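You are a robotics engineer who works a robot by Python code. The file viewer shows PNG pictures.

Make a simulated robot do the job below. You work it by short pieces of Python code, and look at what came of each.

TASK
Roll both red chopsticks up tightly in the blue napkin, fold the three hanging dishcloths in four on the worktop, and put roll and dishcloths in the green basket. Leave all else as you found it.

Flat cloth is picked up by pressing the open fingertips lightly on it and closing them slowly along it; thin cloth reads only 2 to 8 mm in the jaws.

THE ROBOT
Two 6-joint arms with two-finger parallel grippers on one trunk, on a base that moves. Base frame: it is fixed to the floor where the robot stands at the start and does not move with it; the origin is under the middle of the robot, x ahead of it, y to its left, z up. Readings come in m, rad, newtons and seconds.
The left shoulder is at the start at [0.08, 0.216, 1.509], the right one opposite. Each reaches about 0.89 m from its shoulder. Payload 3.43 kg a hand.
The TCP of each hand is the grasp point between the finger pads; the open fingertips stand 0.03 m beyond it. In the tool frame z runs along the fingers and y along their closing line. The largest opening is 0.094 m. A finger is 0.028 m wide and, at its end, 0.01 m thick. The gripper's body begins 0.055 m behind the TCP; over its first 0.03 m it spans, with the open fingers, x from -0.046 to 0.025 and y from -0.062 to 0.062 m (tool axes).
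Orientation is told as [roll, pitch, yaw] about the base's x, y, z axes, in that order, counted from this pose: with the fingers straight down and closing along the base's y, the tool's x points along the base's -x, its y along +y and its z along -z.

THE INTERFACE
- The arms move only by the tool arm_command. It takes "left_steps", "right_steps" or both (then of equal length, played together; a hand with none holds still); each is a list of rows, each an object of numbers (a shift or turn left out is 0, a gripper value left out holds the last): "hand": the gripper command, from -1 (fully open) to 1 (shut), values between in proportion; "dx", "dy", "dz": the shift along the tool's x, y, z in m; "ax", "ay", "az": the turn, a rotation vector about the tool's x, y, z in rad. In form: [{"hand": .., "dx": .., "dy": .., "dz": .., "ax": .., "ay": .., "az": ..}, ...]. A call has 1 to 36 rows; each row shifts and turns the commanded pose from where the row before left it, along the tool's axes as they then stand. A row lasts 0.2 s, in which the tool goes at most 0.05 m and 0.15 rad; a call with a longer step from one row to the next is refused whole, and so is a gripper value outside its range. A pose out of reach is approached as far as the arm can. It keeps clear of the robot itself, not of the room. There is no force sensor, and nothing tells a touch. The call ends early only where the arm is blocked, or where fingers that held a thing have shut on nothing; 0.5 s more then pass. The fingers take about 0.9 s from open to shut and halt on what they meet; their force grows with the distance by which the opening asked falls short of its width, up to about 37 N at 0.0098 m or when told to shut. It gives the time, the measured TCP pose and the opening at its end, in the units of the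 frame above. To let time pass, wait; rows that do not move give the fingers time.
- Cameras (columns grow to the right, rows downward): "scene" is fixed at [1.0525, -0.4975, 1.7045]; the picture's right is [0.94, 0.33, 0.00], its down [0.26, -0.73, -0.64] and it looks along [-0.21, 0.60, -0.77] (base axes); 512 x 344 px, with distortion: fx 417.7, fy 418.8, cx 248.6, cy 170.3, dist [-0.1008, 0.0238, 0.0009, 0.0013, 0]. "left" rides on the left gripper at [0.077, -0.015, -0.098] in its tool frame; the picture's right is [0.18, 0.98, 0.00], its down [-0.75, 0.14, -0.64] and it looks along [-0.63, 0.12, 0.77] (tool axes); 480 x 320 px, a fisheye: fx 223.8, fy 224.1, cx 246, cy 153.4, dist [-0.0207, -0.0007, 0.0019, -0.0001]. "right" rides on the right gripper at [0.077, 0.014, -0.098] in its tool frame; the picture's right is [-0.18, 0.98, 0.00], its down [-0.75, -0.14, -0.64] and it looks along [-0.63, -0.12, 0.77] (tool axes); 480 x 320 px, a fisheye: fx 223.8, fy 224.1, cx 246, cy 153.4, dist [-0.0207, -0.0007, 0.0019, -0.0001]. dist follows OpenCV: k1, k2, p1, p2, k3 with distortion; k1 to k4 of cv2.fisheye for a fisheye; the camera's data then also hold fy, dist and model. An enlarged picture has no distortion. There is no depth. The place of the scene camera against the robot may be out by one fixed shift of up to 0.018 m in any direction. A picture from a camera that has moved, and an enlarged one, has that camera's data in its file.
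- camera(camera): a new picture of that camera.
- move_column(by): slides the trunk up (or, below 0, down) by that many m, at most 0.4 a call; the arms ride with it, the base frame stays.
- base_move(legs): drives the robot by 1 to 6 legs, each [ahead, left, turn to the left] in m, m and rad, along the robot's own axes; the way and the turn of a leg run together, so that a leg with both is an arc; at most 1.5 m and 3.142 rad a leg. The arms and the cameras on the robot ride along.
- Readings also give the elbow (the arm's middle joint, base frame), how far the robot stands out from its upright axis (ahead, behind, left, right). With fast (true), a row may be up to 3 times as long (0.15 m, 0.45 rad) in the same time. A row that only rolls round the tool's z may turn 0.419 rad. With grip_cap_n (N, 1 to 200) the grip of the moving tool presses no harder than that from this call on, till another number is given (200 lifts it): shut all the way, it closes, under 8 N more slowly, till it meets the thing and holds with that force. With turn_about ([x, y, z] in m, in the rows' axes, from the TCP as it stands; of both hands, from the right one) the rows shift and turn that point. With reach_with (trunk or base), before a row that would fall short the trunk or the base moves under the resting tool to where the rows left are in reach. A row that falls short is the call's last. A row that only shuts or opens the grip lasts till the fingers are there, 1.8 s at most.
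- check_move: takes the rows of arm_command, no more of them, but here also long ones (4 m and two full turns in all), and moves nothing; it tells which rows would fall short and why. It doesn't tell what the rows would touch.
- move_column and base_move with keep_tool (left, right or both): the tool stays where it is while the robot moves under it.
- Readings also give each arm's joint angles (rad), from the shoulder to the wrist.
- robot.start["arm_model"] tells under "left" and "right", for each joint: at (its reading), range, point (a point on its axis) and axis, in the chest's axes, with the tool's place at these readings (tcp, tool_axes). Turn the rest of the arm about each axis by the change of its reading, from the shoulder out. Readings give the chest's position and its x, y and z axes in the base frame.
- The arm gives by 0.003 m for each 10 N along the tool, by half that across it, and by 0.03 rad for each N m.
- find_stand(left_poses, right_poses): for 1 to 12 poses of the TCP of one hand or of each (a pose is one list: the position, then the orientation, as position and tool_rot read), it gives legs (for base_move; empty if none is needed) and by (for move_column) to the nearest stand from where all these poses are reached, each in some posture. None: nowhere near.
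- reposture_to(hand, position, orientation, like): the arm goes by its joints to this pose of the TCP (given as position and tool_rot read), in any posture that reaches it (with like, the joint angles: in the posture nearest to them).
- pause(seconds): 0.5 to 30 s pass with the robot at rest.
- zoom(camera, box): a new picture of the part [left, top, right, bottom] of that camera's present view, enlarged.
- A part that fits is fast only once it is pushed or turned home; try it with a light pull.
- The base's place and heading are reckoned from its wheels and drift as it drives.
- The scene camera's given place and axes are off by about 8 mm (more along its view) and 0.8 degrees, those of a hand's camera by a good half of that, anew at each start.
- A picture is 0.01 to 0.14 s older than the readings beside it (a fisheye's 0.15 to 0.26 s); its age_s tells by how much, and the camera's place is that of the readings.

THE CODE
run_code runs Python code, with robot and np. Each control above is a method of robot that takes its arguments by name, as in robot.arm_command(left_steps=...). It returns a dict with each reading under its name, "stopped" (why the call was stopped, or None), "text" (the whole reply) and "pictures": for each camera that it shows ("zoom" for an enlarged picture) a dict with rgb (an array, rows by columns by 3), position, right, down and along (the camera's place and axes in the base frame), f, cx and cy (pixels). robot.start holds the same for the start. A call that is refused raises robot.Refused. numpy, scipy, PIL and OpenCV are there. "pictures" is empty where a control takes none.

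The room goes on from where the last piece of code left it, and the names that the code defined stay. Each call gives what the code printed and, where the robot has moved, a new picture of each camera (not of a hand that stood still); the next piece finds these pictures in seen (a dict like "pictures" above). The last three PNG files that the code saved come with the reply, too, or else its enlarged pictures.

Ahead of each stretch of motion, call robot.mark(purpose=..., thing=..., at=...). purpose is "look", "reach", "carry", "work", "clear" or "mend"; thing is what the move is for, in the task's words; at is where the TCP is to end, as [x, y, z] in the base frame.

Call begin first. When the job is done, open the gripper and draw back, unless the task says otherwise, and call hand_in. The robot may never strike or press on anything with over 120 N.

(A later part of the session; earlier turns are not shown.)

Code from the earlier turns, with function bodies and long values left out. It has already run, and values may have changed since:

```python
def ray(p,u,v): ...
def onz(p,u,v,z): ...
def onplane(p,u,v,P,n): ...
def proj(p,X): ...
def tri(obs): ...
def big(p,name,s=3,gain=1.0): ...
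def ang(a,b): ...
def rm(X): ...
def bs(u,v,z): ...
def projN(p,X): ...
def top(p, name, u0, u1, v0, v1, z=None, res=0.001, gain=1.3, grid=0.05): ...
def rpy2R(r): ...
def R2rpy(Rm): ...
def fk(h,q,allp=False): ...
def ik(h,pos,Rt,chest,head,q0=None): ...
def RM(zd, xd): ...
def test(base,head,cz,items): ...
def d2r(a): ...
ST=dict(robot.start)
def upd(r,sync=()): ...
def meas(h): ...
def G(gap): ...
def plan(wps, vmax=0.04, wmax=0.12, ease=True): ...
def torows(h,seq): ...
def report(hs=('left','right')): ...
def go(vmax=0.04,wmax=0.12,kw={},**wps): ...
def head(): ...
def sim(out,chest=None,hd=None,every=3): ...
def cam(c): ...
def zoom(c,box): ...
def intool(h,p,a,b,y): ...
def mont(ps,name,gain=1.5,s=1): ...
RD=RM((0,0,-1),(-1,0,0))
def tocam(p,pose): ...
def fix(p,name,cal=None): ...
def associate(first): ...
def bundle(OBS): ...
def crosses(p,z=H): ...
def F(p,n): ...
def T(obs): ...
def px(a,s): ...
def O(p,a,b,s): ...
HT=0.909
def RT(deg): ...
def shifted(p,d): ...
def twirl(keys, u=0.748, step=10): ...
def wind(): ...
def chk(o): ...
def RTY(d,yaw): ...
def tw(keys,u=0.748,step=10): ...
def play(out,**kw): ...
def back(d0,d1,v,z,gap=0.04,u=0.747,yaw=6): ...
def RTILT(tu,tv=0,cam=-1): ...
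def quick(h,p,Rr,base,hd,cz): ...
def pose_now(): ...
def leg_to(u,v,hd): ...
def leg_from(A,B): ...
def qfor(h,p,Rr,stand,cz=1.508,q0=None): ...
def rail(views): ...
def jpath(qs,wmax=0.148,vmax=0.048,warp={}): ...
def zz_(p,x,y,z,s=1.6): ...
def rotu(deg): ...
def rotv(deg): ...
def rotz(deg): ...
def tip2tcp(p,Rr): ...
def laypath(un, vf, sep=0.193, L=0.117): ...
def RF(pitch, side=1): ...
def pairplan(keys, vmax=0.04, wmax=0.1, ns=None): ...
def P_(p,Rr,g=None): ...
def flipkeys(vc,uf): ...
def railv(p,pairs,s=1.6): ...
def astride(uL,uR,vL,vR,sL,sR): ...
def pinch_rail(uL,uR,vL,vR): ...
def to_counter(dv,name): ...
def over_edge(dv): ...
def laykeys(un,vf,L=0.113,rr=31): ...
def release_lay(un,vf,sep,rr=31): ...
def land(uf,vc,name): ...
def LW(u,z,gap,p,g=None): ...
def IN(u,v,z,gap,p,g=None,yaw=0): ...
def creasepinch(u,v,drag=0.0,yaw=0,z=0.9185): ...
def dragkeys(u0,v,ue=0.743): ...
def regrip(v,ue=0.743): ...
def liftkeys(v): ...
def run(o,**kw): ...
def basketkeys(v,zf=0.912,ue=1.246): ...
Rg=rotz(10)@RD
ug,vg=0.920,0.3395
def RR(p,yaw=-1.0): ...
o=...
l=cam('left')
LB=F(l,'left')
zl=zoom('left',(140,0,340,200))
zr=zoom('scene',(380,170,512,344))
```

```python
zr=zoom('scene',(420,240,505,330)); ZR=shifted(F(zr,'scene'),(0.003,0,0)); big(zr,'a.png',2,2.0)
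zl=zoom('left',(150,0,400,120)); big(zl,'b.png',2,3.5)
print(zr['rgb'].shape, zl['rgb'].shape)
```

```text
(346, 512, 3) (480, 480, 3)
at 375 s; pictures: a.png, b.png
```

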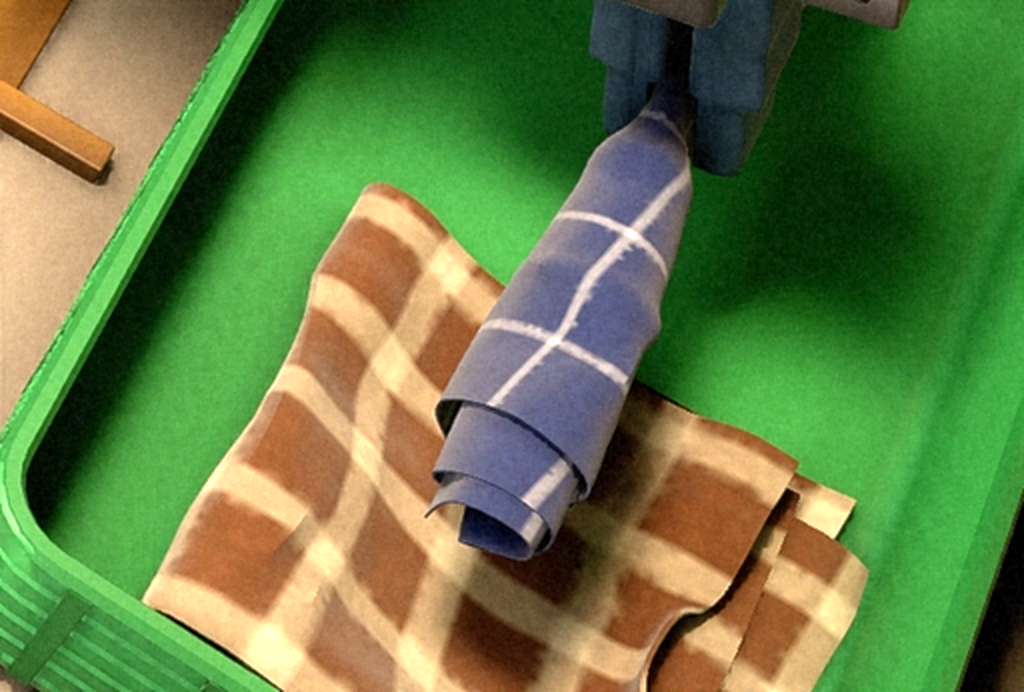

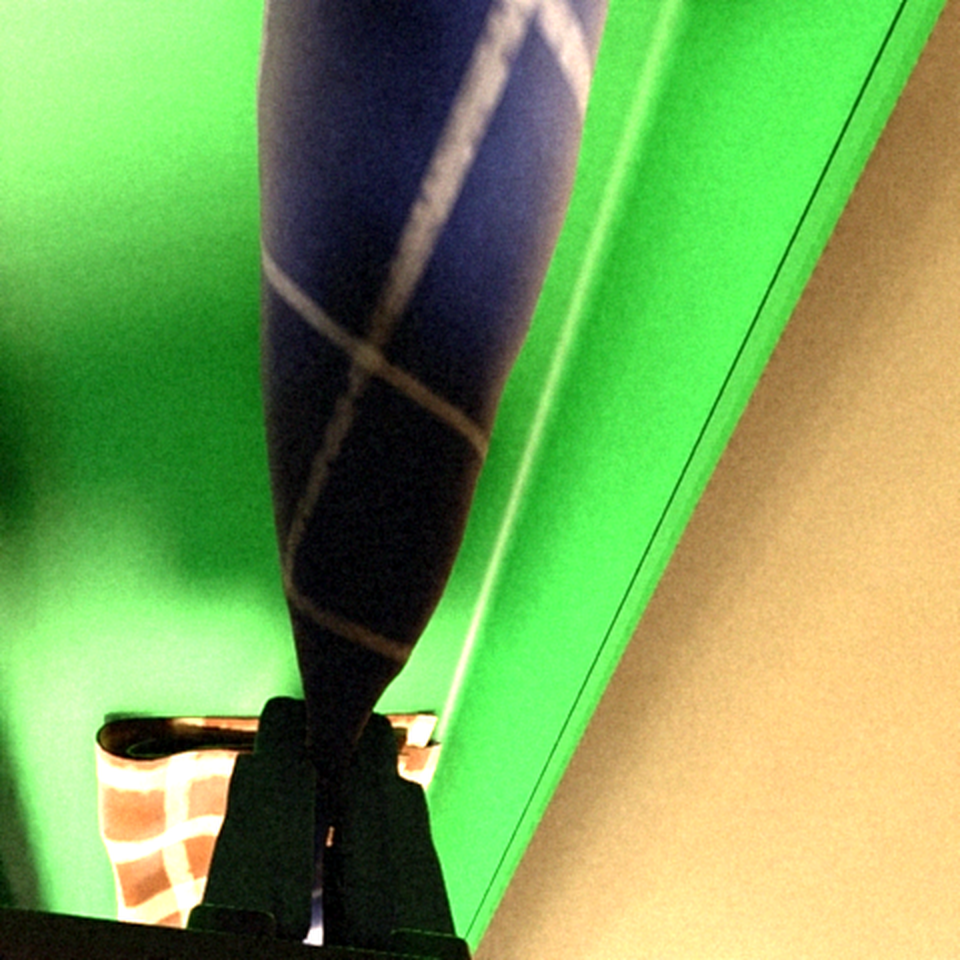

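```python
ZL=F(zl,'left')
for z in (0.985,0.995,1.005):
    print(z,'far end',zz_(ZR,497,520,z,2).round(3),'mid',zz_(ZR,575,330,z,2).round(3),'grip',zz_(ZR,670,115,z+0.005,2).round(3))
    print('   near part',[zz_(ZL,x,y,z+0.005,2).round(3) for x,y in ((262,20),(603,20),(262,260),(548,280),(292,600),(430,610))])
print([zz_(LB,x,y,0.982,1).round(3) for x,y in ((84,20),(88,90),(110,170))])
```

```text
0.985 far end [1.269 0.279 0.985] mid [1.267 0.336 0.985] grip [1.264 0.404 0.99 ]
   near part [array([1.235, 0.509, 0.99 ]), array([1.282, 0.521, 0.99 ]), array([1.237, 0.488, 0.99 ]), array([1.285, 0.495, 0.99 ]), array([1.248, 0.441, 0.99 ]), array([1.281, 0.44 , 0.99 ])]
0.995 far end [1.267 0.273 0.995] mid [1.265 0.329 0.995] grip [1.263 0.397 1.   ]
   near part [array([1.232, 0.506, 1.   ]), array([1.275, 0.517, 1.   ]), array([1.234, 0.488, 1.   ]), array([1.279, 0.494, 1.   ]), array([1.244, 0.444, 1.   ]), array([1.274, 0.444, 1.   ])]
1.005 far end [1.266 0.267 1.005] mid [1.263 0.323 1.005] grip [1.261 0.389 1.01 ]
   near part [array([1.23 , 0.504, 1.01 ]), array([1.269, 0.514, 1.01 ]), array([1.232, 0.487, 1.01 ]), array([1.272, 0.493, 1.01 ]), array([1.241, 0.448, 1.01 ]), array([1.268, 0.447, 1.01 ])]
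[array([1.166, 0.47 , 0.982]), array([1.165, 0.429, 0.982]), array([1.167, 0.366, 0.982])]
at 375 s; pictures: none, as the robot has not moved
```

```python
vr=0.40; yw=-3.5
o=plan(dict(left=[P_((1.260,vr,0.955),RR(70,yw)),P_((1.250,vr,0.939),RR(71,yw)),P_((1.232,vr,0.932),RR(74,yw)),P_((1.213,vr,0.925),RR(79,yw)),P_((1.202,vr,0.919),RR(85,yw)),P_((1.198,vr,0.9165),RR(88,yw))],n=[2,1,2,2,2,1])); run(o)
l=cam('left'); zl=zoom('left',(110,0,370,220)); zr=zoom('scene',(380,200,512,344))
mont([zl,zr],'a.png',2.0,1.4)
```

```text
left [1.1979 0.4013 0.9492] dev [1.  1.3 2.7] ang 0.004 gap 0.0103 q [ 1.33  0.69  0.69  0.01 -1.34 -1.96]
t 377.0 chest [0.4316 0.1732 1.5082]
at 377 s; pictures: scene, left, a.png
```

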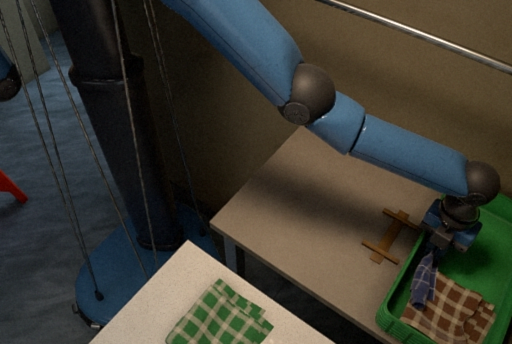

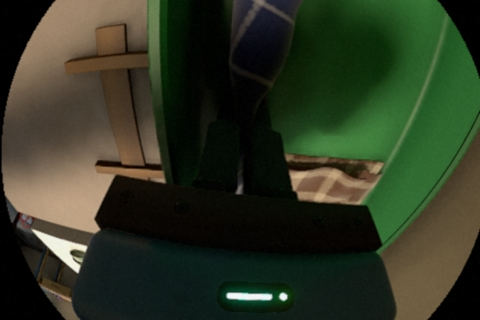

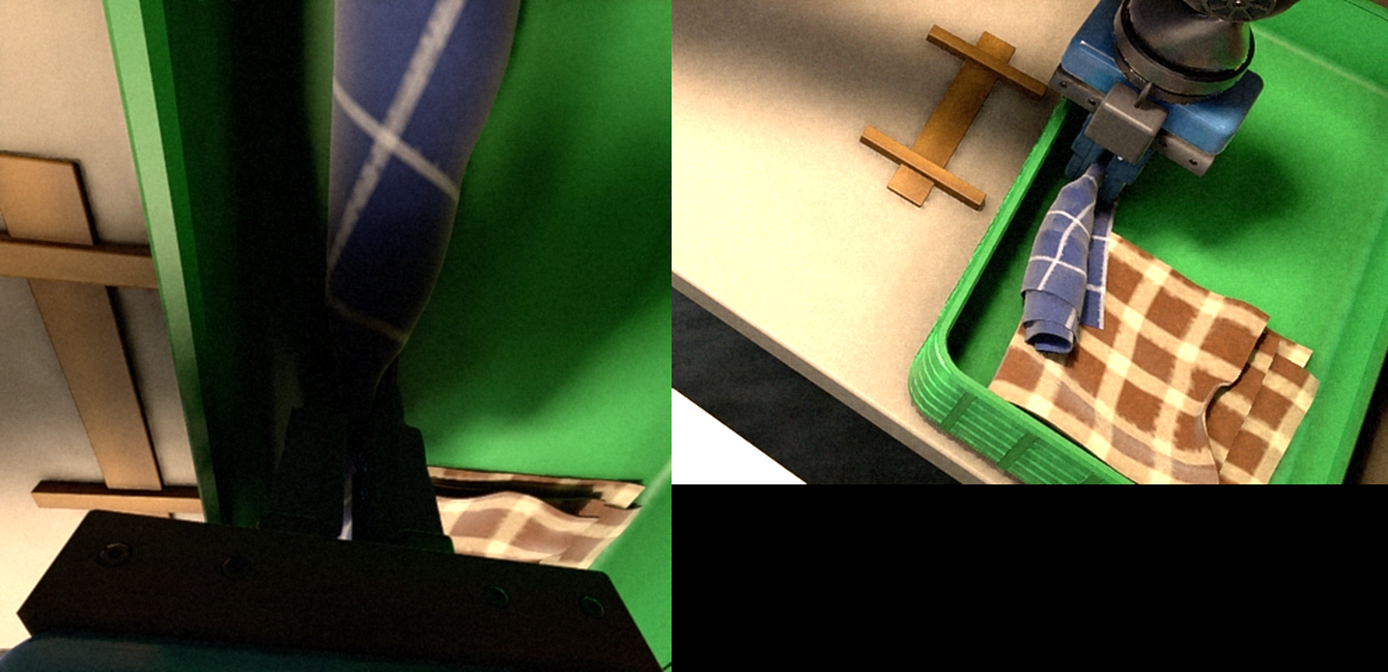

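```python
robot.mark(purpose='clear',thing='napkin roll',at=list(bs(1.22,vr,1.04)))
o=plan(dict(left=[P_((1.1985,vr,0.9195),RR(88,yw),G(0.02)),P_((1.201,vr,0.9205),RR(88,yw),G(0.03)),P_((1.205,vr,0.9215),RR(88,yw),G(0.04)),P_((1.208,vr,0.922),RR(89,yw)),P_((1.208,vr,0.926),RR(89,yw)),P_((1.208,vr,0.955),RR(89,yw)),P_((1.225,vr,1.01),RR(85,yw))],n=[1,1,1,1,1,2,2])); run(o,grip_cap_n=200)
l=cam('left'); LC=F(l,'left'); zl=zoom('left',(110,0,370,220)); zr=zoom('scene',(380,200,512,344)); ZR=shifted(F(zr,'scene'),(0.003,0,0))
mont([zl,zr],'a.png',2.0,1.4)
mont([top(LC,None,1.14,1.40,0.18,0.58,0.924,gain=2.0),top(ZR,None,1.14,1.40,0.18,0.46,0.924,gain=2.0)],'b.png',1,2.2)
```

```text
left [1.2216 0.4005 1.0405] dev [-0.8  0.3  0.6] ang 0.005 gap 0.0401 q [ 1.32  0.68  1.    0.04 -1.59 -1.94]
t 379.2 chest [0.4318 0.1735 1.5082]
at 379 s; pictures: scene, left, a.png, b.png
```

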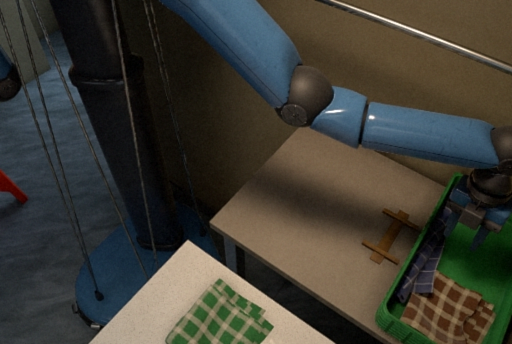

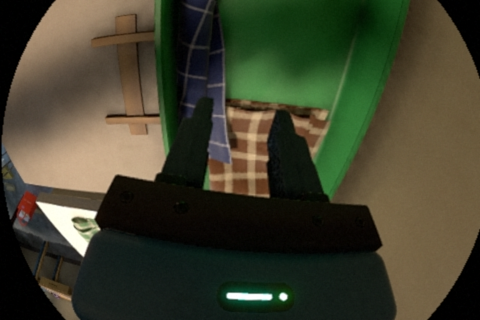

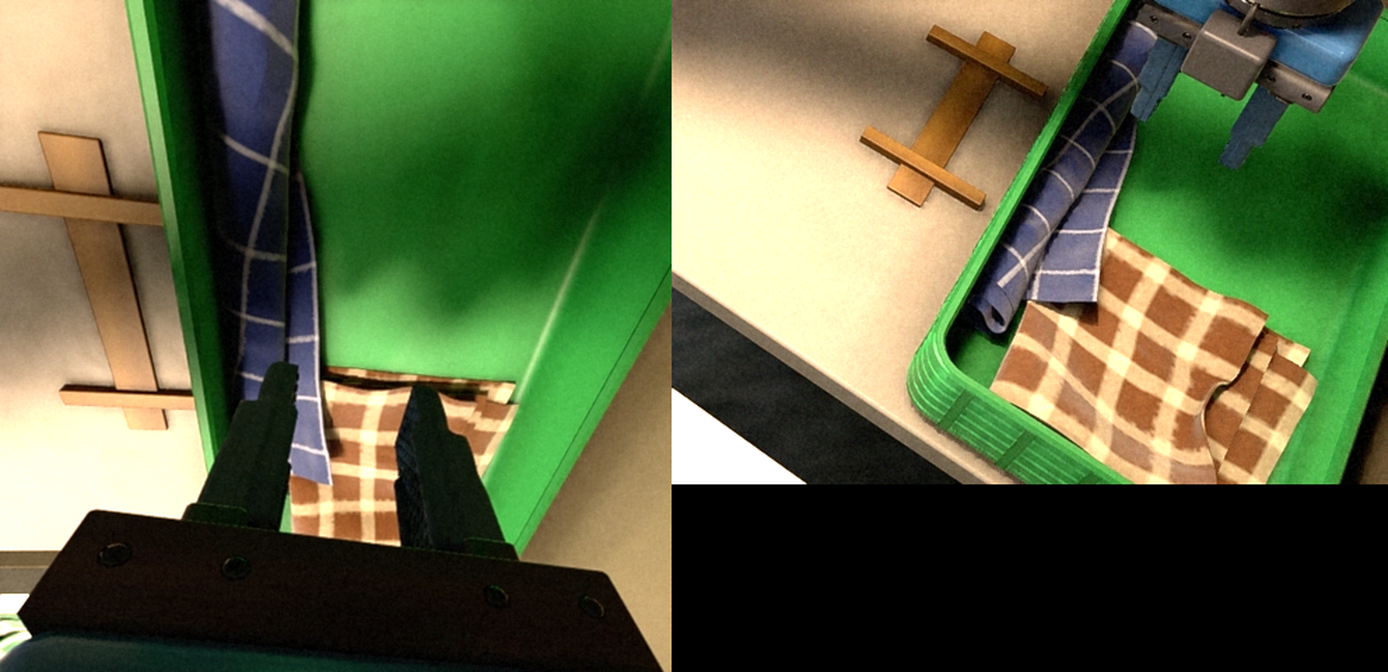

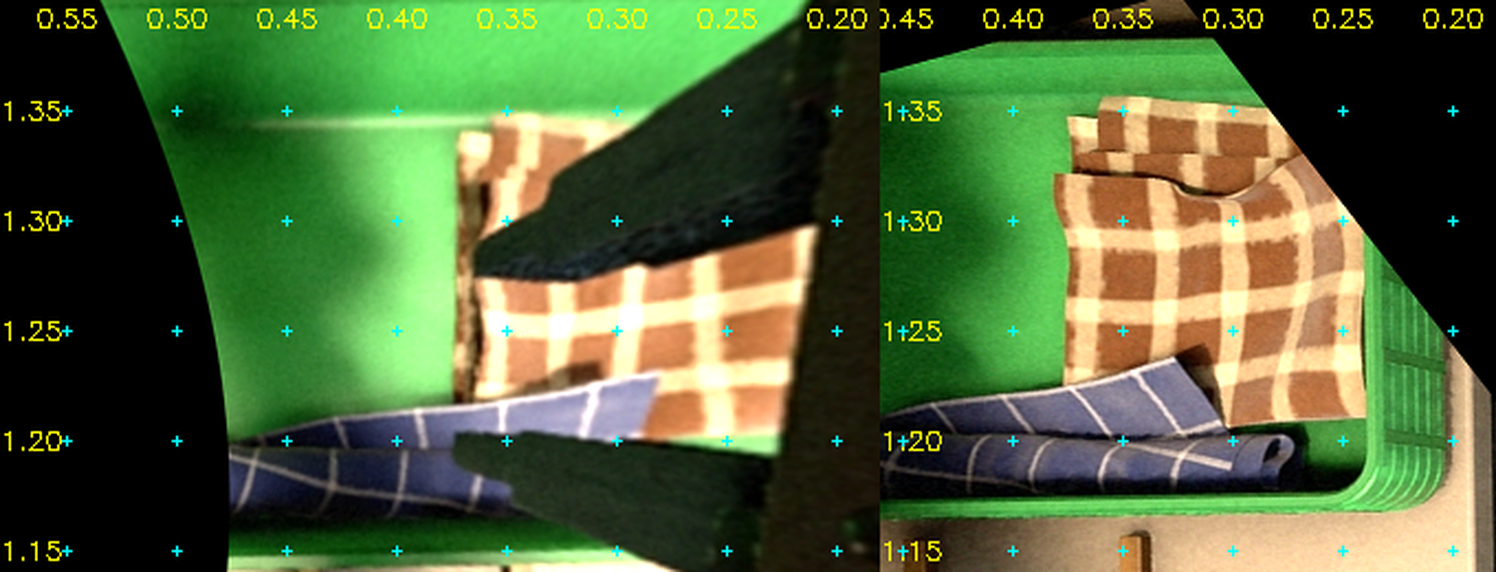

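```python
robot.mark(purpose='mend',thing='brown dishcloth',at=list(bs(1.282,0.315,0.949)))
vm=0.318
o=plan(dict(left=[P_((1.255,0.335,0.965),RF(76),G(0.012)),P_((1.268,vm,0.932),RF(74),G(0.004)),P_((1.270,vm,0.9205),RF(74)),P_((1.290,vm,0.9205),RF(74))],n=[3,2,2,3])); run(o)
zr=zoom('scene',(400,230,512,344)); ZR=shifted(F(zr,'scene'),(0.003,0,0)); zl=zoom('left',(130,0,400,220))
mont([zl,zr],'a.png',2.0,1.4)
```

```text
left [1.2819 0.3183 0.9509] dev [0.1 0.3 1.6] ang 0.002 gap 0.0044 q [ 1.17  0.81  0.43  0.05 -0.97 -1.76]
t 381.7 chest [0.432  0.1736 1.5082]
at 382 s; pictures: scene, left, a.png
```

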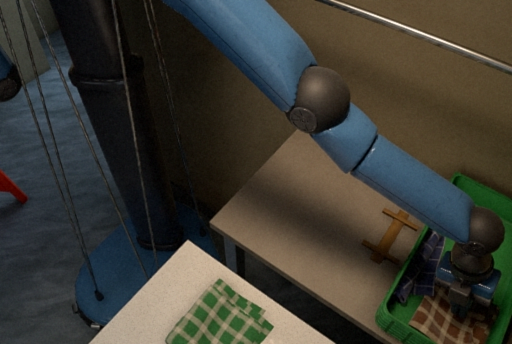

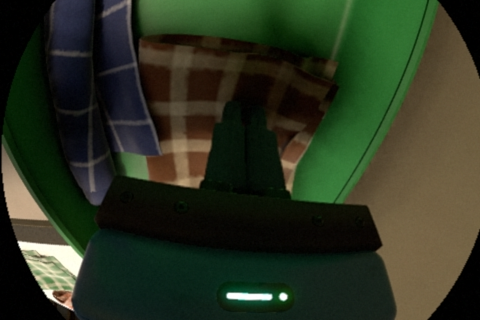

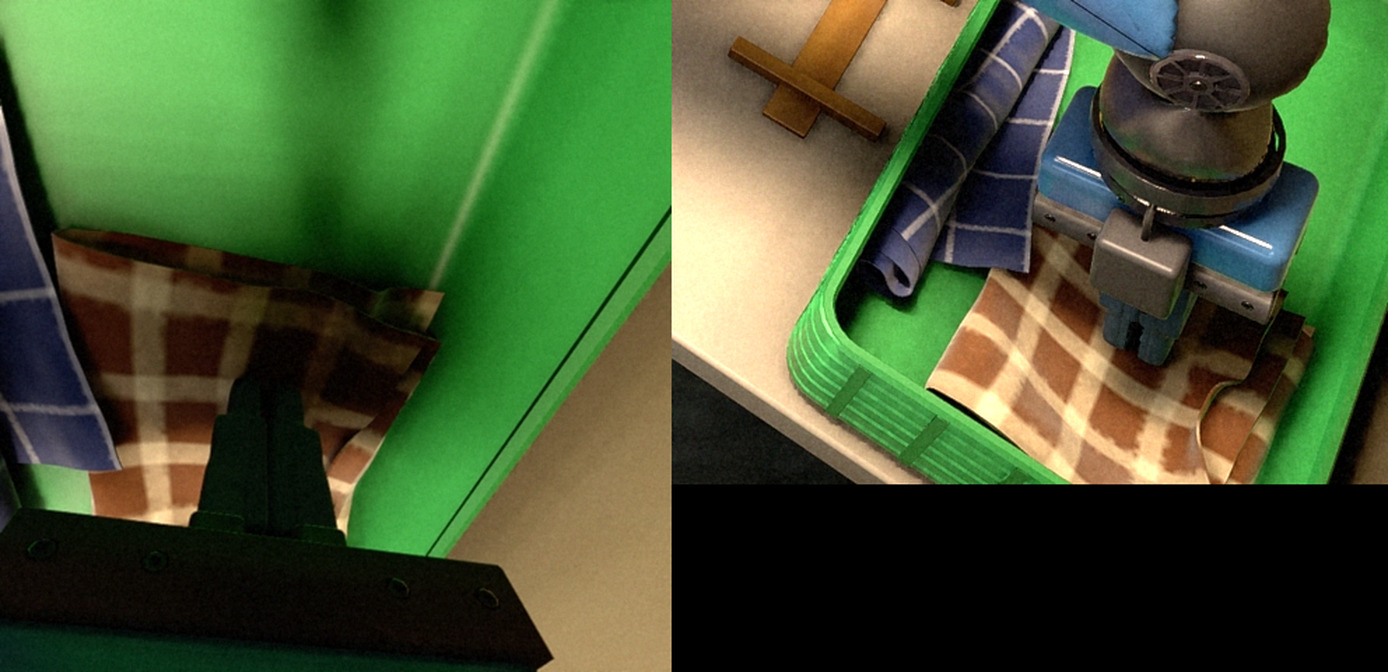

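```python
robot.mark(purpose='mend',thing='napkin roll',at=list(bs(1.19,0.35,0.966)))
o=plan(dict(left=[P_((1.288,vm,0.94),RF(75)),P_((1.25,0.33,0.975),RF(84)),P_((1.192,0.348,0.975),RF(96))],n=[1,2,3])); run(o)
l=cam('left'); LC=F(l,'left'); zl=zoom('left',(140,0,400,220)); zr=zoom('scene',(380,200,512,344)); ZR=shifted(F(zr,'scene'),(0.003,0,0))
mont([zl,zr],'a.png',2.2,1.4)
mont([top(LC,None,1.14,1.40,0.18,0.50,0.927,gain=2.2),top(ZR,None,1.14,1.40,0.18,0.50,0.924,gain=2.0)],'b.png',1,2.2)
```

```text
left [1.1953 0.3483 1.0052] dev [0.1 0.3 0.4] ang 0.003 gap 0.0044 q [ 1.23  0.68  0.88 -0.03 -1.66 -1.79]
t 383.4 chest [0.4323 0.1735 1.5082]
at 383 s; pictures: scene, left, a.png, b.png
```

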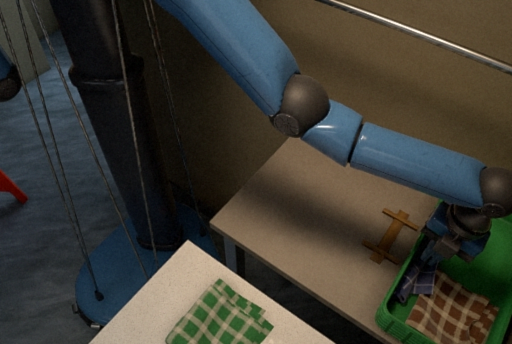

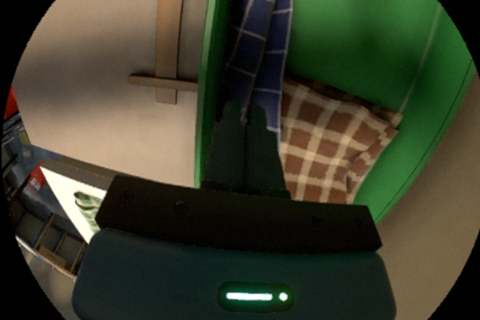

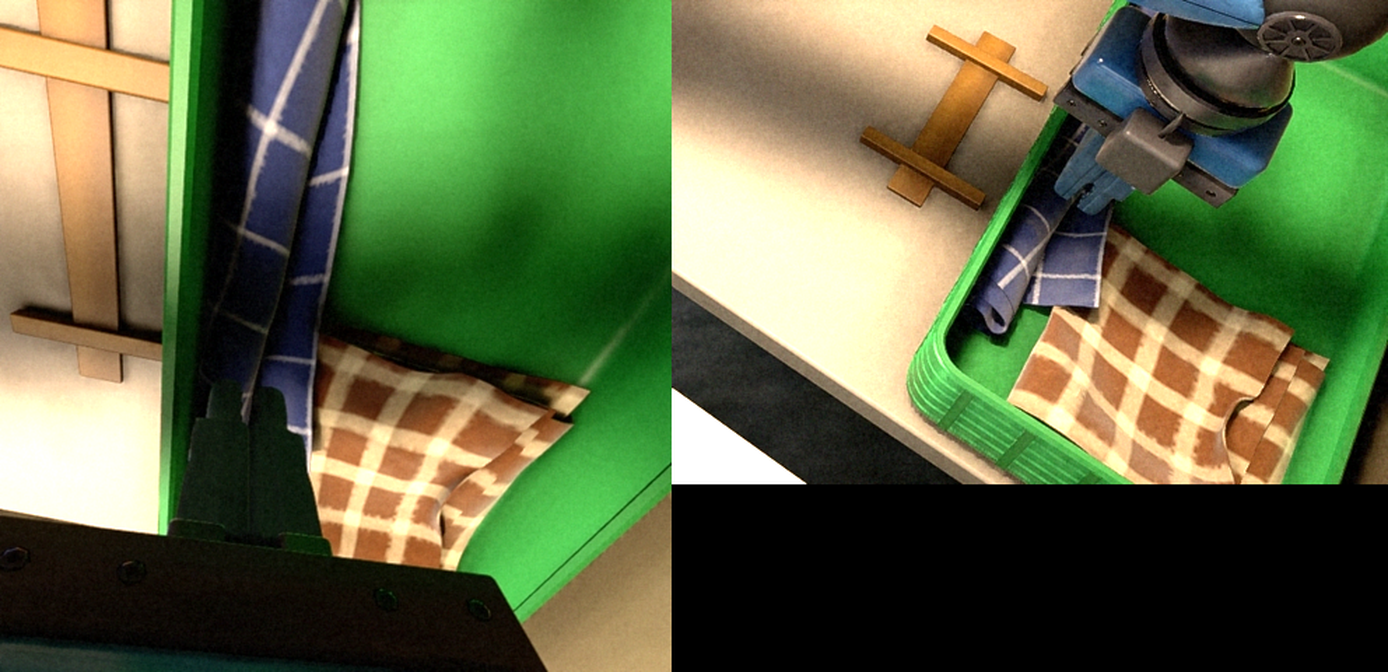

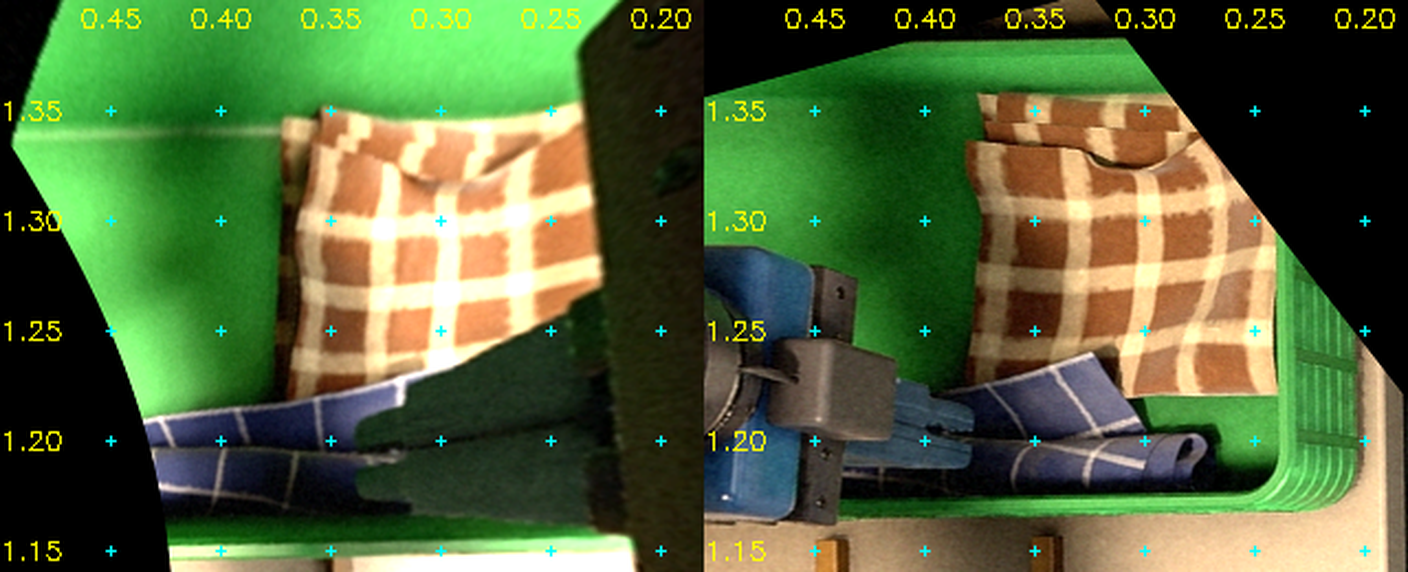

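```python
vm=0.346
o=plan(dict(left=[P_((1.1845,vm,0.948),RF(97)),P_((1.1845,vm,0.934),RF(97)),P_((1.205,vm,0.933),RF(94)),P_((1.224,vm,0.933),RF(90))],n=[2,2,3,3])); run(o)
l=cam('left'); LC=F(l,'left'); zl=zoom('left',(140,0,400,220)); zr=zoom('scene',(380,200,512,344)); ZR=shifted(F(zr,'scene'),(0.003,0,0))
mont([zl,zr],'a.png',2.4,1.4)
```

```text
left [1.2241 0.3466 0.9638] dev [0.1 0.6 0.8] ang 0.005 gap 0.0044 q [ 1.22  0.77  0.58  0.   -1.35 -1.79]
t 385.6 chest [0.4324 0.1736 1.5082]
at 386 s; pictures: scene, left, a.png
```

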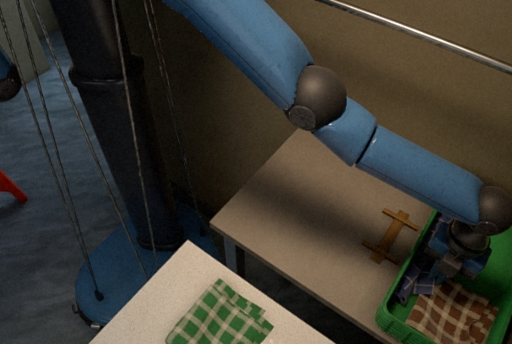

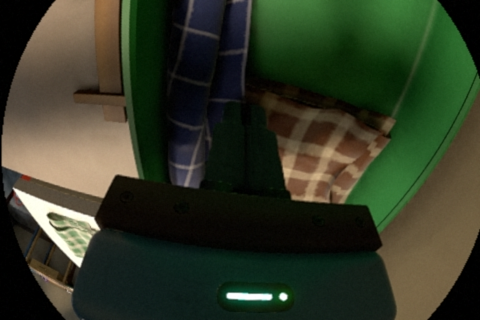

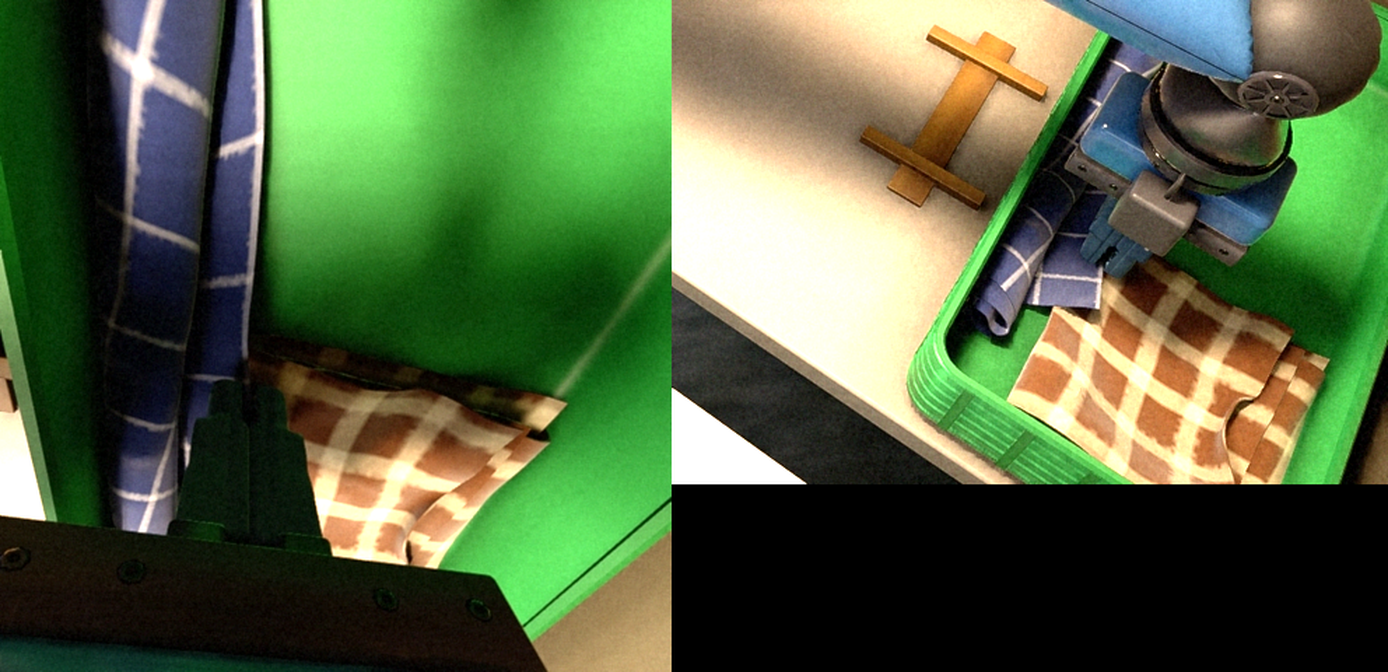

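```python
vo=-0.21
robot.mark(purpose='reach',thing='orange dishcloth',at=list(bs(0.88,vo,0.947)))
o=plan(dict(left=[P_((1.222,0.345,0.97),RF(88)),P_((1.195,0.31,1.015),RF(82),G(0.015)),P_((1.10,0.17,1.02),rotz(-8)@RF(76),G(0.034)),P_((0.96,-0.08,0.995),rotz(-8)@RF(74)),IN(0.899,vo,0.96,0.034,77)],n=[1,2,0,0,4]),vmax=0.046)
sim(o,every=3); run(o)
l=cam('left'); LD=F(l,'left'); zl=zoom('left',(130,0,400,220))
mont([l,zl],'a.png',1.2,1.4)
mont([top(LD,None,0.74,1.06,-0.34,-0.08,HT+0.012,gain=1.1)],'b.png',1,2.5)
```

```text
left 2 [1.191 0.31  1.045] err 0.000 [ 1.17  0.47  1.36  0.02 -1.69 -1.74] el [0.85 0.26 1.2 ] wr [1.16 0.31 1.25]
left 5 [1.117 0.206 1.048] err 0.000 [ 0.97  0.2   1.76  0.02 -1.75 -1.64] el [0.77 0.22 1.16] wr [1.07 0.21 1.25]
left 8 [1.053 0.1   1.042] err 0.000 [ 0.67  0.06  1.92 -0.05 -1.73 -1.4 ] el [0.71 0.2  1.15] wr [1.   0.11 1.24]
left 11 [ 0.992 -0.007  1.031] err 0.000 [ 0.33  0.03  1.91 -0.14 -1.71 -1.07] el [0.7  0.19 1.15] wr [0.94 0.   1.23]
left 14 [ 0.933 -0.112  1.014] err 0.000 [ 0.02  0.13  1.74 -0.2  -1.69 -0.74] el [0.7  0.15 1.15] wr [ 0.88 -0.11  1.21]
left 17 [ 0.876 -0.21   0.985] err 0.000 [-0.19  0.31  1.41 -0.21 -1.63 -0.4 ] el [0.71 0.09 1.18] wr [ 0.83 -0.21  1.19]
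left [ 0.8767 -0.2104  0.9861] dev [ 1.  -0.4  0.7] ang 0.005 gap 0.0336 q [-0.19  0.31  1.41 -0.21 -1.64 -0.4 ]
t 389.9 chest [0.4324 0.1737 1.5082]
at 390 s; pictures: scene, left, a.png, b.png
```

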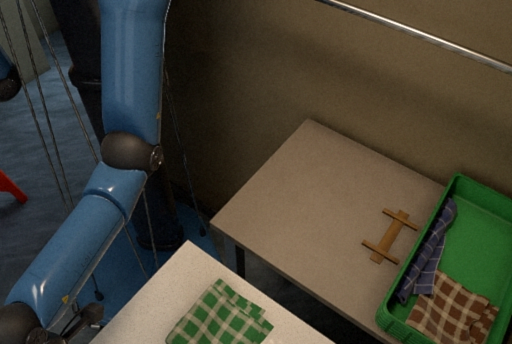

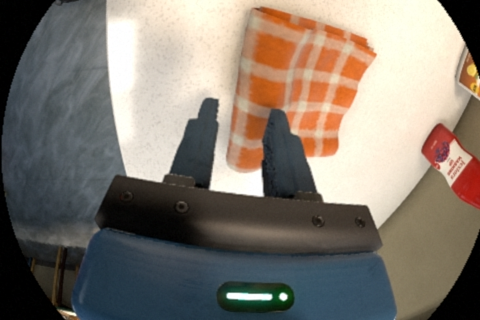

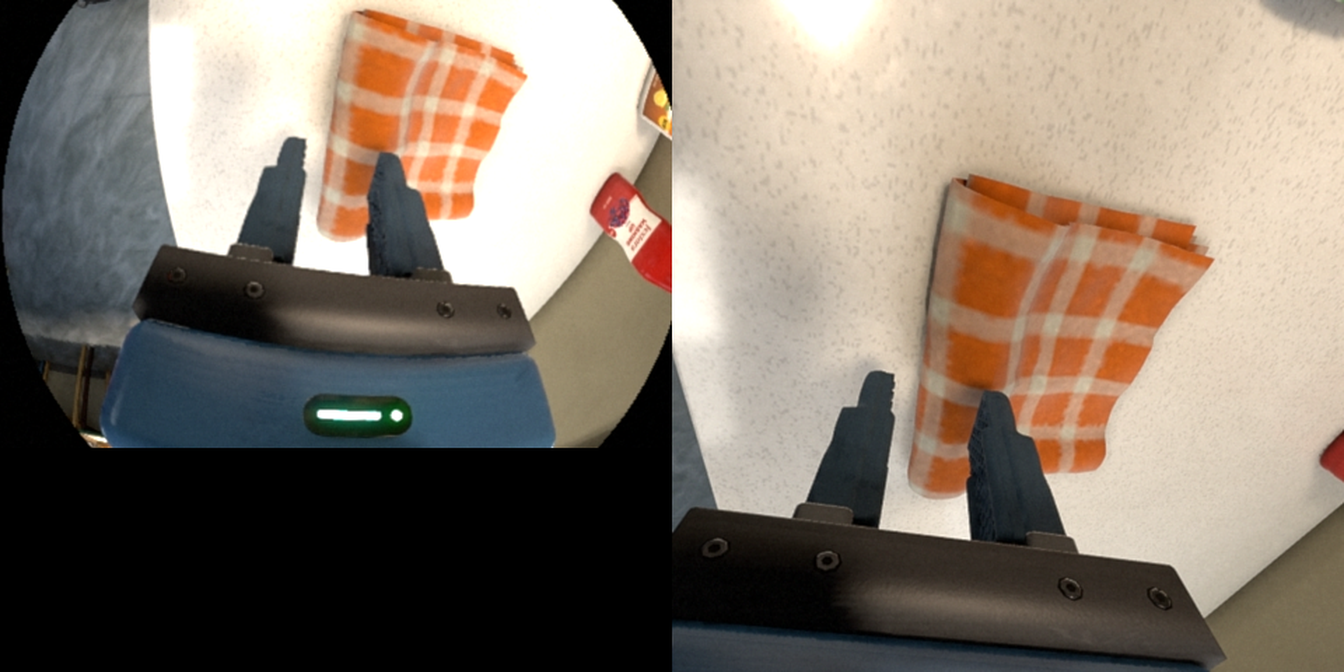

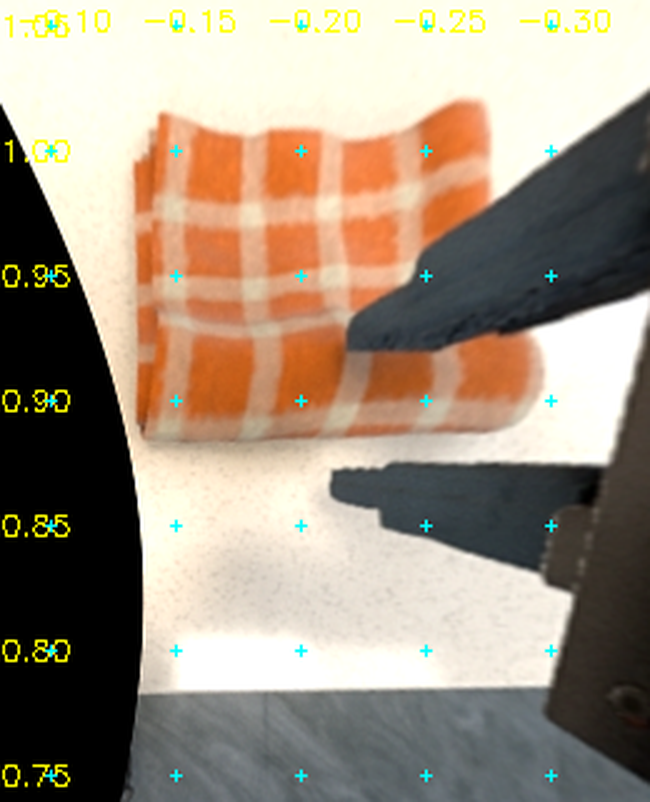

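```python
print([zz_(LD,x,y,HT,1).round(4) for x,y in ((107,10),(109,80),(122,165))])
vo=-0.207
def creasepinch2(u,v,g0=0.034,drag=0.0,z=0.9195):
    gs=[g0,g0-0.004,g0-0.010,g0-0.016,g0-0.022,0.008,0.005]; cs=[G(g0-0.006),G(g0-0.012),G(g0-0.018),G(0.012),1.0,1.0,1.0]
    return [IN(u-drag*(g0-g)/(g0-0.005),v,z+(0.001 if i>4 else 0),g,80+0.5*i,c) for i,(g,c) in enumerate(zip(gs,cs))]
o=plan(dict(left=[IN(0.910,vo,0.936,0.034,78),IN(0.910,vo,0.921,0.034,79)]+creasepinch2(0.910,vo),n=[2,2]+[1]*7)); run(o,grip_cap_n=25)
zl=zoom('left',(170,10,370,190)); mont([zl],'a.png',1.2,1.4)
```

```text
[array([ 0.7796, -0.1432,  0.909 ]), array([ 0.78  , -0.2013,  0.909 ]), array([ 0.7794, -0.2955,  0.909 ])]
left [ 0.9058 -0.2081  0.9529] dev [ 2.  -1.1  2.9] ang 0.009 gap 0.0034 q [-0.09  0.37  1.23 -0.11 -1.54 -0.48]
t 392.5 chest [0.4319 0.1738 1.5083]
at 392 s; pictures: scene, left, a.png
```

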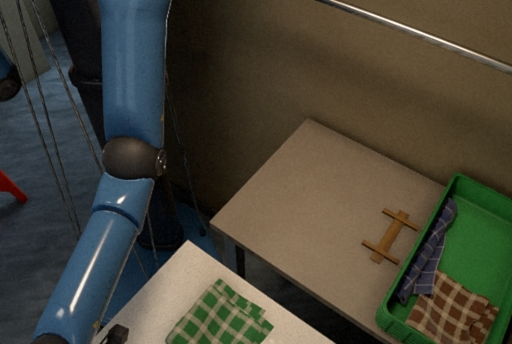

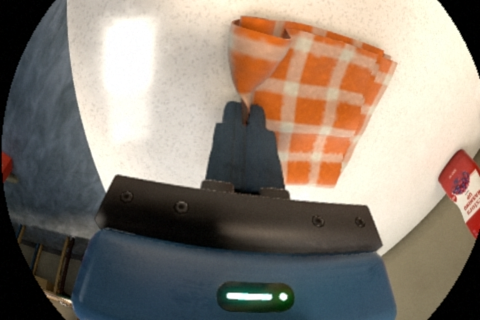

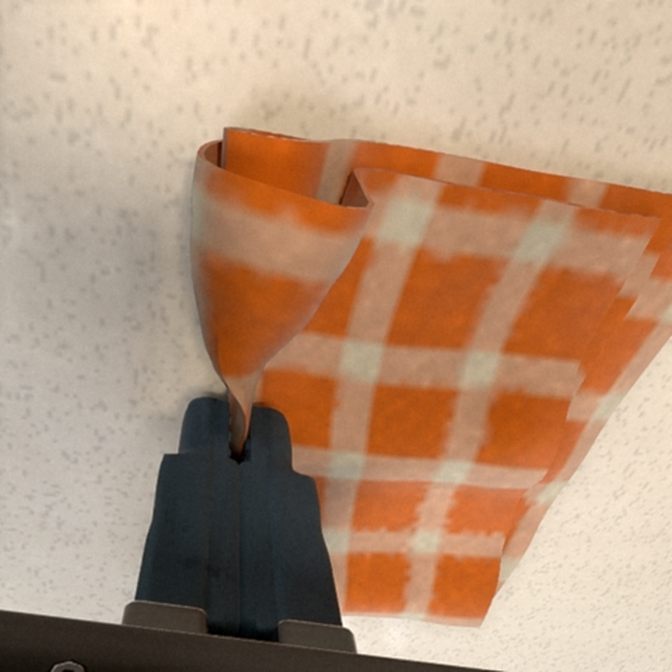

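```python
E=0.780
def dragkeys(u0,v,ue,yaw=0,v0=None):
    v0=v if v0 is None else v0
    K=[(u0-0.012,0.927,80),(u0-0.05,0.928,64),(ue+0.045,0.927,43),(ue,0.921,23)]
    return [P_((u,v0+(v-v0)*(u0-u)/(u0-ue),z),rotz(yaw*(u0-u)/(u0-ue))@RF(p)) for u,z,p in K]
def openkeys(v,E,yaw=0):
    ue=E-0.028; Y=rotz(yaw)
    return [P_((ue,v,0.920),Y@RF(22),G(0.03)),P_((ue,v,0.917),Y@RF(21),G(0.055)),P_((ue+0.001,v,0.914),Y@RF(20),G(0.072)),P_((ue+0.008,v,0.911),Y@RF(19)),P_((E-0.002,v,0.911),Y@RF(18))]
robot.mark(purpose='work',thing='orange dishcloth',at=list(bs(0.724,vo,0.933)))
o=plan(dict(left=dragkeys(0.907,vo,E-0.028),n=[1,3,3,3])); run(o)
z0=zoom('left',(150,0,350,200))
robot.mark(purpose='reach',thing='orange dishcloth',at=list(bs(0.748,vo,0.922)))
o=plan(dict(left=openkeys(vo,E),n=[1,1,1,1,2])); run(o)
z1=zoom('left',(150,0,350,200)); z2=zoom('right',(300,110,440,230))
mont([z0,z1,z2],'a.png',1.4,1.0)
```

```text
left [ 0.7259 -0.2077  0.9334] dev [ 1.5 -0.7  0.7] ang 0.003 gap 0.0032 q [-0.84  0.42  0.67 -1.09 -1.61  0.55]
t 395.3 chest [0.4324 0.1736 1.5082]
left [ 0.7505 -0.2067  0.9215] dev [1.  0.3 1.2] ang 0.002 gap 0.0718 q [-0.8   0.59  0.23 -1.19 -1.52  0.78]
t 397.4 chest [0.4321 0.1734 1.5084]
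at 397 s; pictures: scene, left, a.png
```

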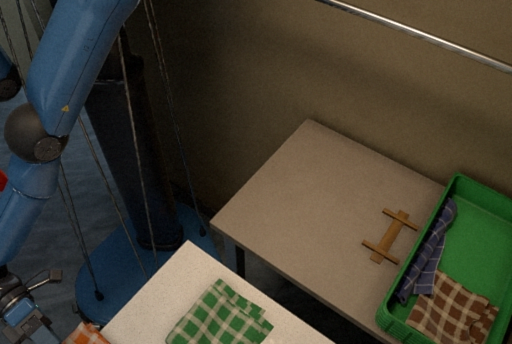

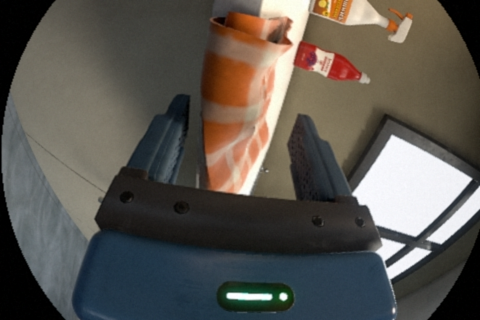

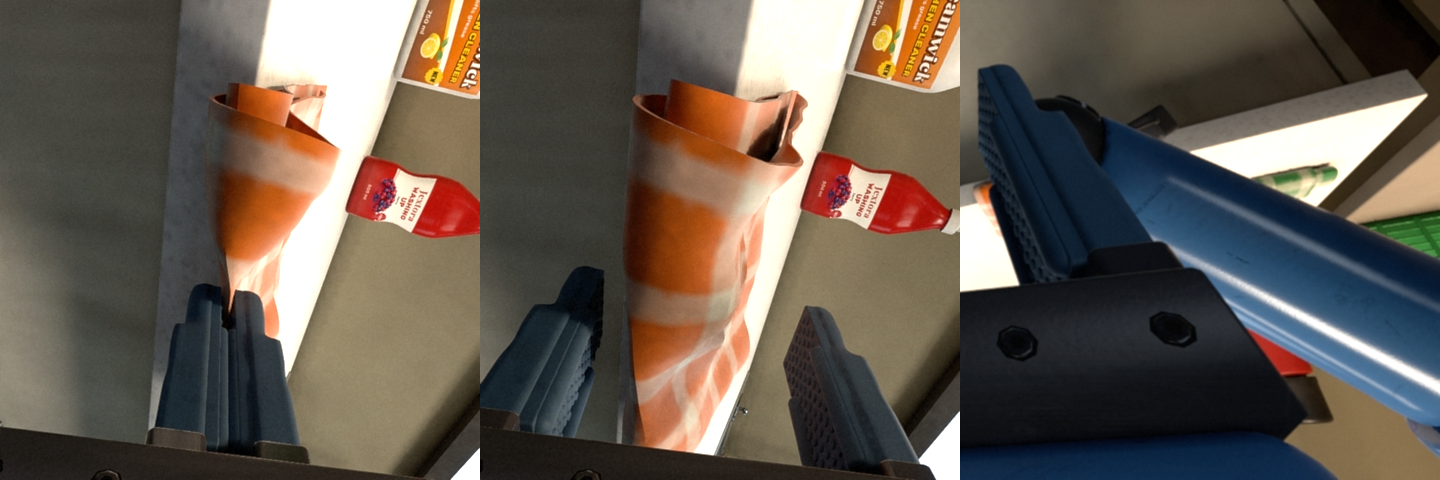

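```python
def scoopkeys(v,E,yaw=0,p=19):
    Y=rotz(yaw); a=np.radians(p)
    def lw(u,z,gap): return P_((u+gap/2*np.sin(a),v,z+gap/2*np.cos(a)),Y@RF(p),G(gap))
    return [lw(E-0.015,0.888,0.062),lw(E-0.018,0.899,0.050),lw(E-0.013,0.906,0.040),lw(E-0.006,0.908,0.028),P_((E-0.003,v,0.9155),Y@RF(p),1.0),(None,None,None)]
o=plan(dict(left=scoopkeys(vo,E),n=[1,1,1,2,3,1])); run(o,grip_cap_n=30)
z0=zoom('left',(150,0,350,200)); print(ST['left_finger_gap'])
assert ST['left_finger_gap']>0.005
robot.mark(purpose='carry',thing='orange dishcloth',at=list(bs(1.25,0.46,0.96)))
o=plan(dict(left=[P_((0.781,vo,0.945),RF(28)),P_((0.801,vo,0.985),RF(42)),P_((0.83,vo,1.02),RF(52)),P_((0.87,vo+0.02,1.075),rotz(-8)@RF(56))],n=[2,2,2,2])); run(o)
z1=zoom('left',(150,0,350,200)); z2=zoom('right',(300,110,440,230))
mont([z0,z1,z2],'a.png',1.4,1.0)
```

```text
left [ 0.7492 -0.2068  0.9266] dev [0.5 0.2 1.3] ang 0.003 gap 0.0069 q [-0.8   0.48  0.49 -1.17 -1.57  0.64]
t 399.6 chest [0.4321 0.1734 1.5081]
0.0069
left [ 0.8539 -0.1838  1.1013] dev [0.5 0.8 1.4] ang 0.004 gap 0.0067 q [-0.35  0.17  1.88 -0.56 -1.78 -0.55]
t 402.1 chest [0.4322 0.1729 1.508 ]
at 402 s; pictures: scene, left, a.png
```

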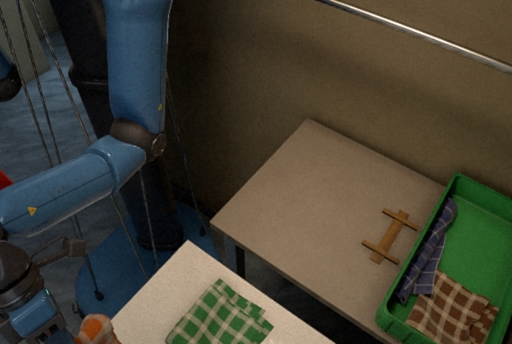

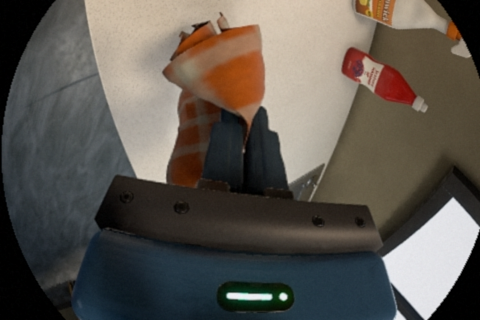

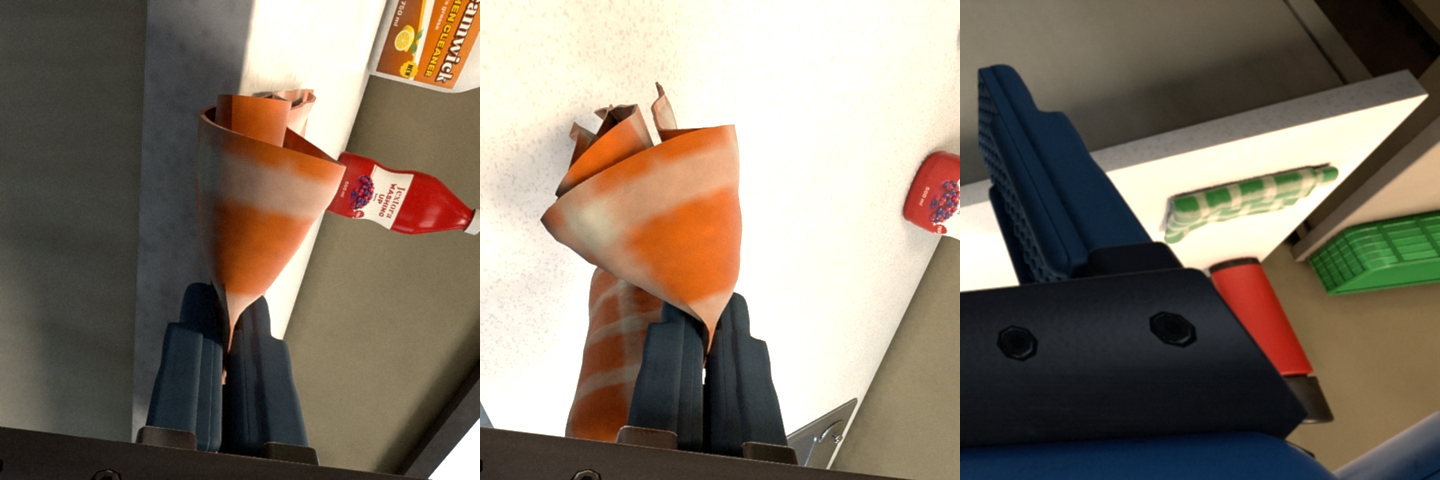

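```python
v2=0.456
o=plan(dict(left=[P_((1.02,-0.01,1.108),rotz(-12)@RF(55)),P_((1.17,0.21,1.12),rotz(-4)@RF(55)),P_((1.245,0.32,1.12),RF(55)),P_((1.275,0.36,1.118),RF(55))],n=[0,0,0,2]),vmax=0.046); run(o)
r=upd(robot.move_column(by=-0.04),('left','right')); report()
o=plan(dict(left=[P_((1.293,0.405,1.062),RF(55)),P_((1.312,v2,1.043),RF(54)),P_((1.344,v2,1.03),RF(53))],n=[2,3,3])); sim(o,every=2); run(o)
zl=zoom('left',(100,0,340,200)); zs=zoom('scene',(392,150,512,330))
mont([zl,zs],'a.png',1.8,1.4)
```

```text
left [1.2568 0.3622 1.1435] dev [-1.   2.2  0.9] ang 0.004 gap 0.0067 q [ 1.29  0.48  1.55  0.17 -1.44 -1.83]
t 407.8 chest [0.4323 0.1736 1.5081]
left [1.2571 0.362  1.1041] dev [0. 0. 0.] ang 0.000 gap 0.0067 q [ 1.29  0.48  1.55  0.16 -1.44 -1.83]
right [ 0.356  -0.2621  1.0452] dev [0. 0. 0.] ang 0.000 gap 0.0703 q [ 0.62 -0.28  2.37  0.42 -1.96 -1.18]
t 409.1 chest [0.4321 0.1737 1.4681]
left 1 [1.276 0.405 1.087] err 0.000 [ 1.35  0.56  1.37  0.2  -1.34 -1.91] el [0.87 0.3  1.18] wr [1.16 0.4  1.25]
left 3 [1.288 0.439 1.074] err 0.000 [ 1.4   0.62  1.22  0.24 -1.26 -1.98] el [0.88 0.32 1.19] wr [1.17 0.44 1.24]
left 5 [1.305 0.456 1.063] err 0.000 [ 1.42  0.68  1.06  0.26 -1.16 -2.02] el [0.89 0.33 1.21] wr [1.18 0.46 1.23]
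left 7 [1.326 0.456 1.054] err 0.000 [ 1.4   0.75  0.9   0.27 -1.06 -2.03] el [0.91 0.33 1.23] wr [1.2  0.46 1.22]
left [1.3259 0.4554 1.054 ] dev [-0.1 -0.6  0. ] ang 0.010 gap 0.0067 q [ 1.41  0.75  0.91  0.26 -1.07 -2.03]
t 411.5 chest [0.4324 0.1738 1.4681]
at 412 s; pictures: scene, right, left, a.png
```

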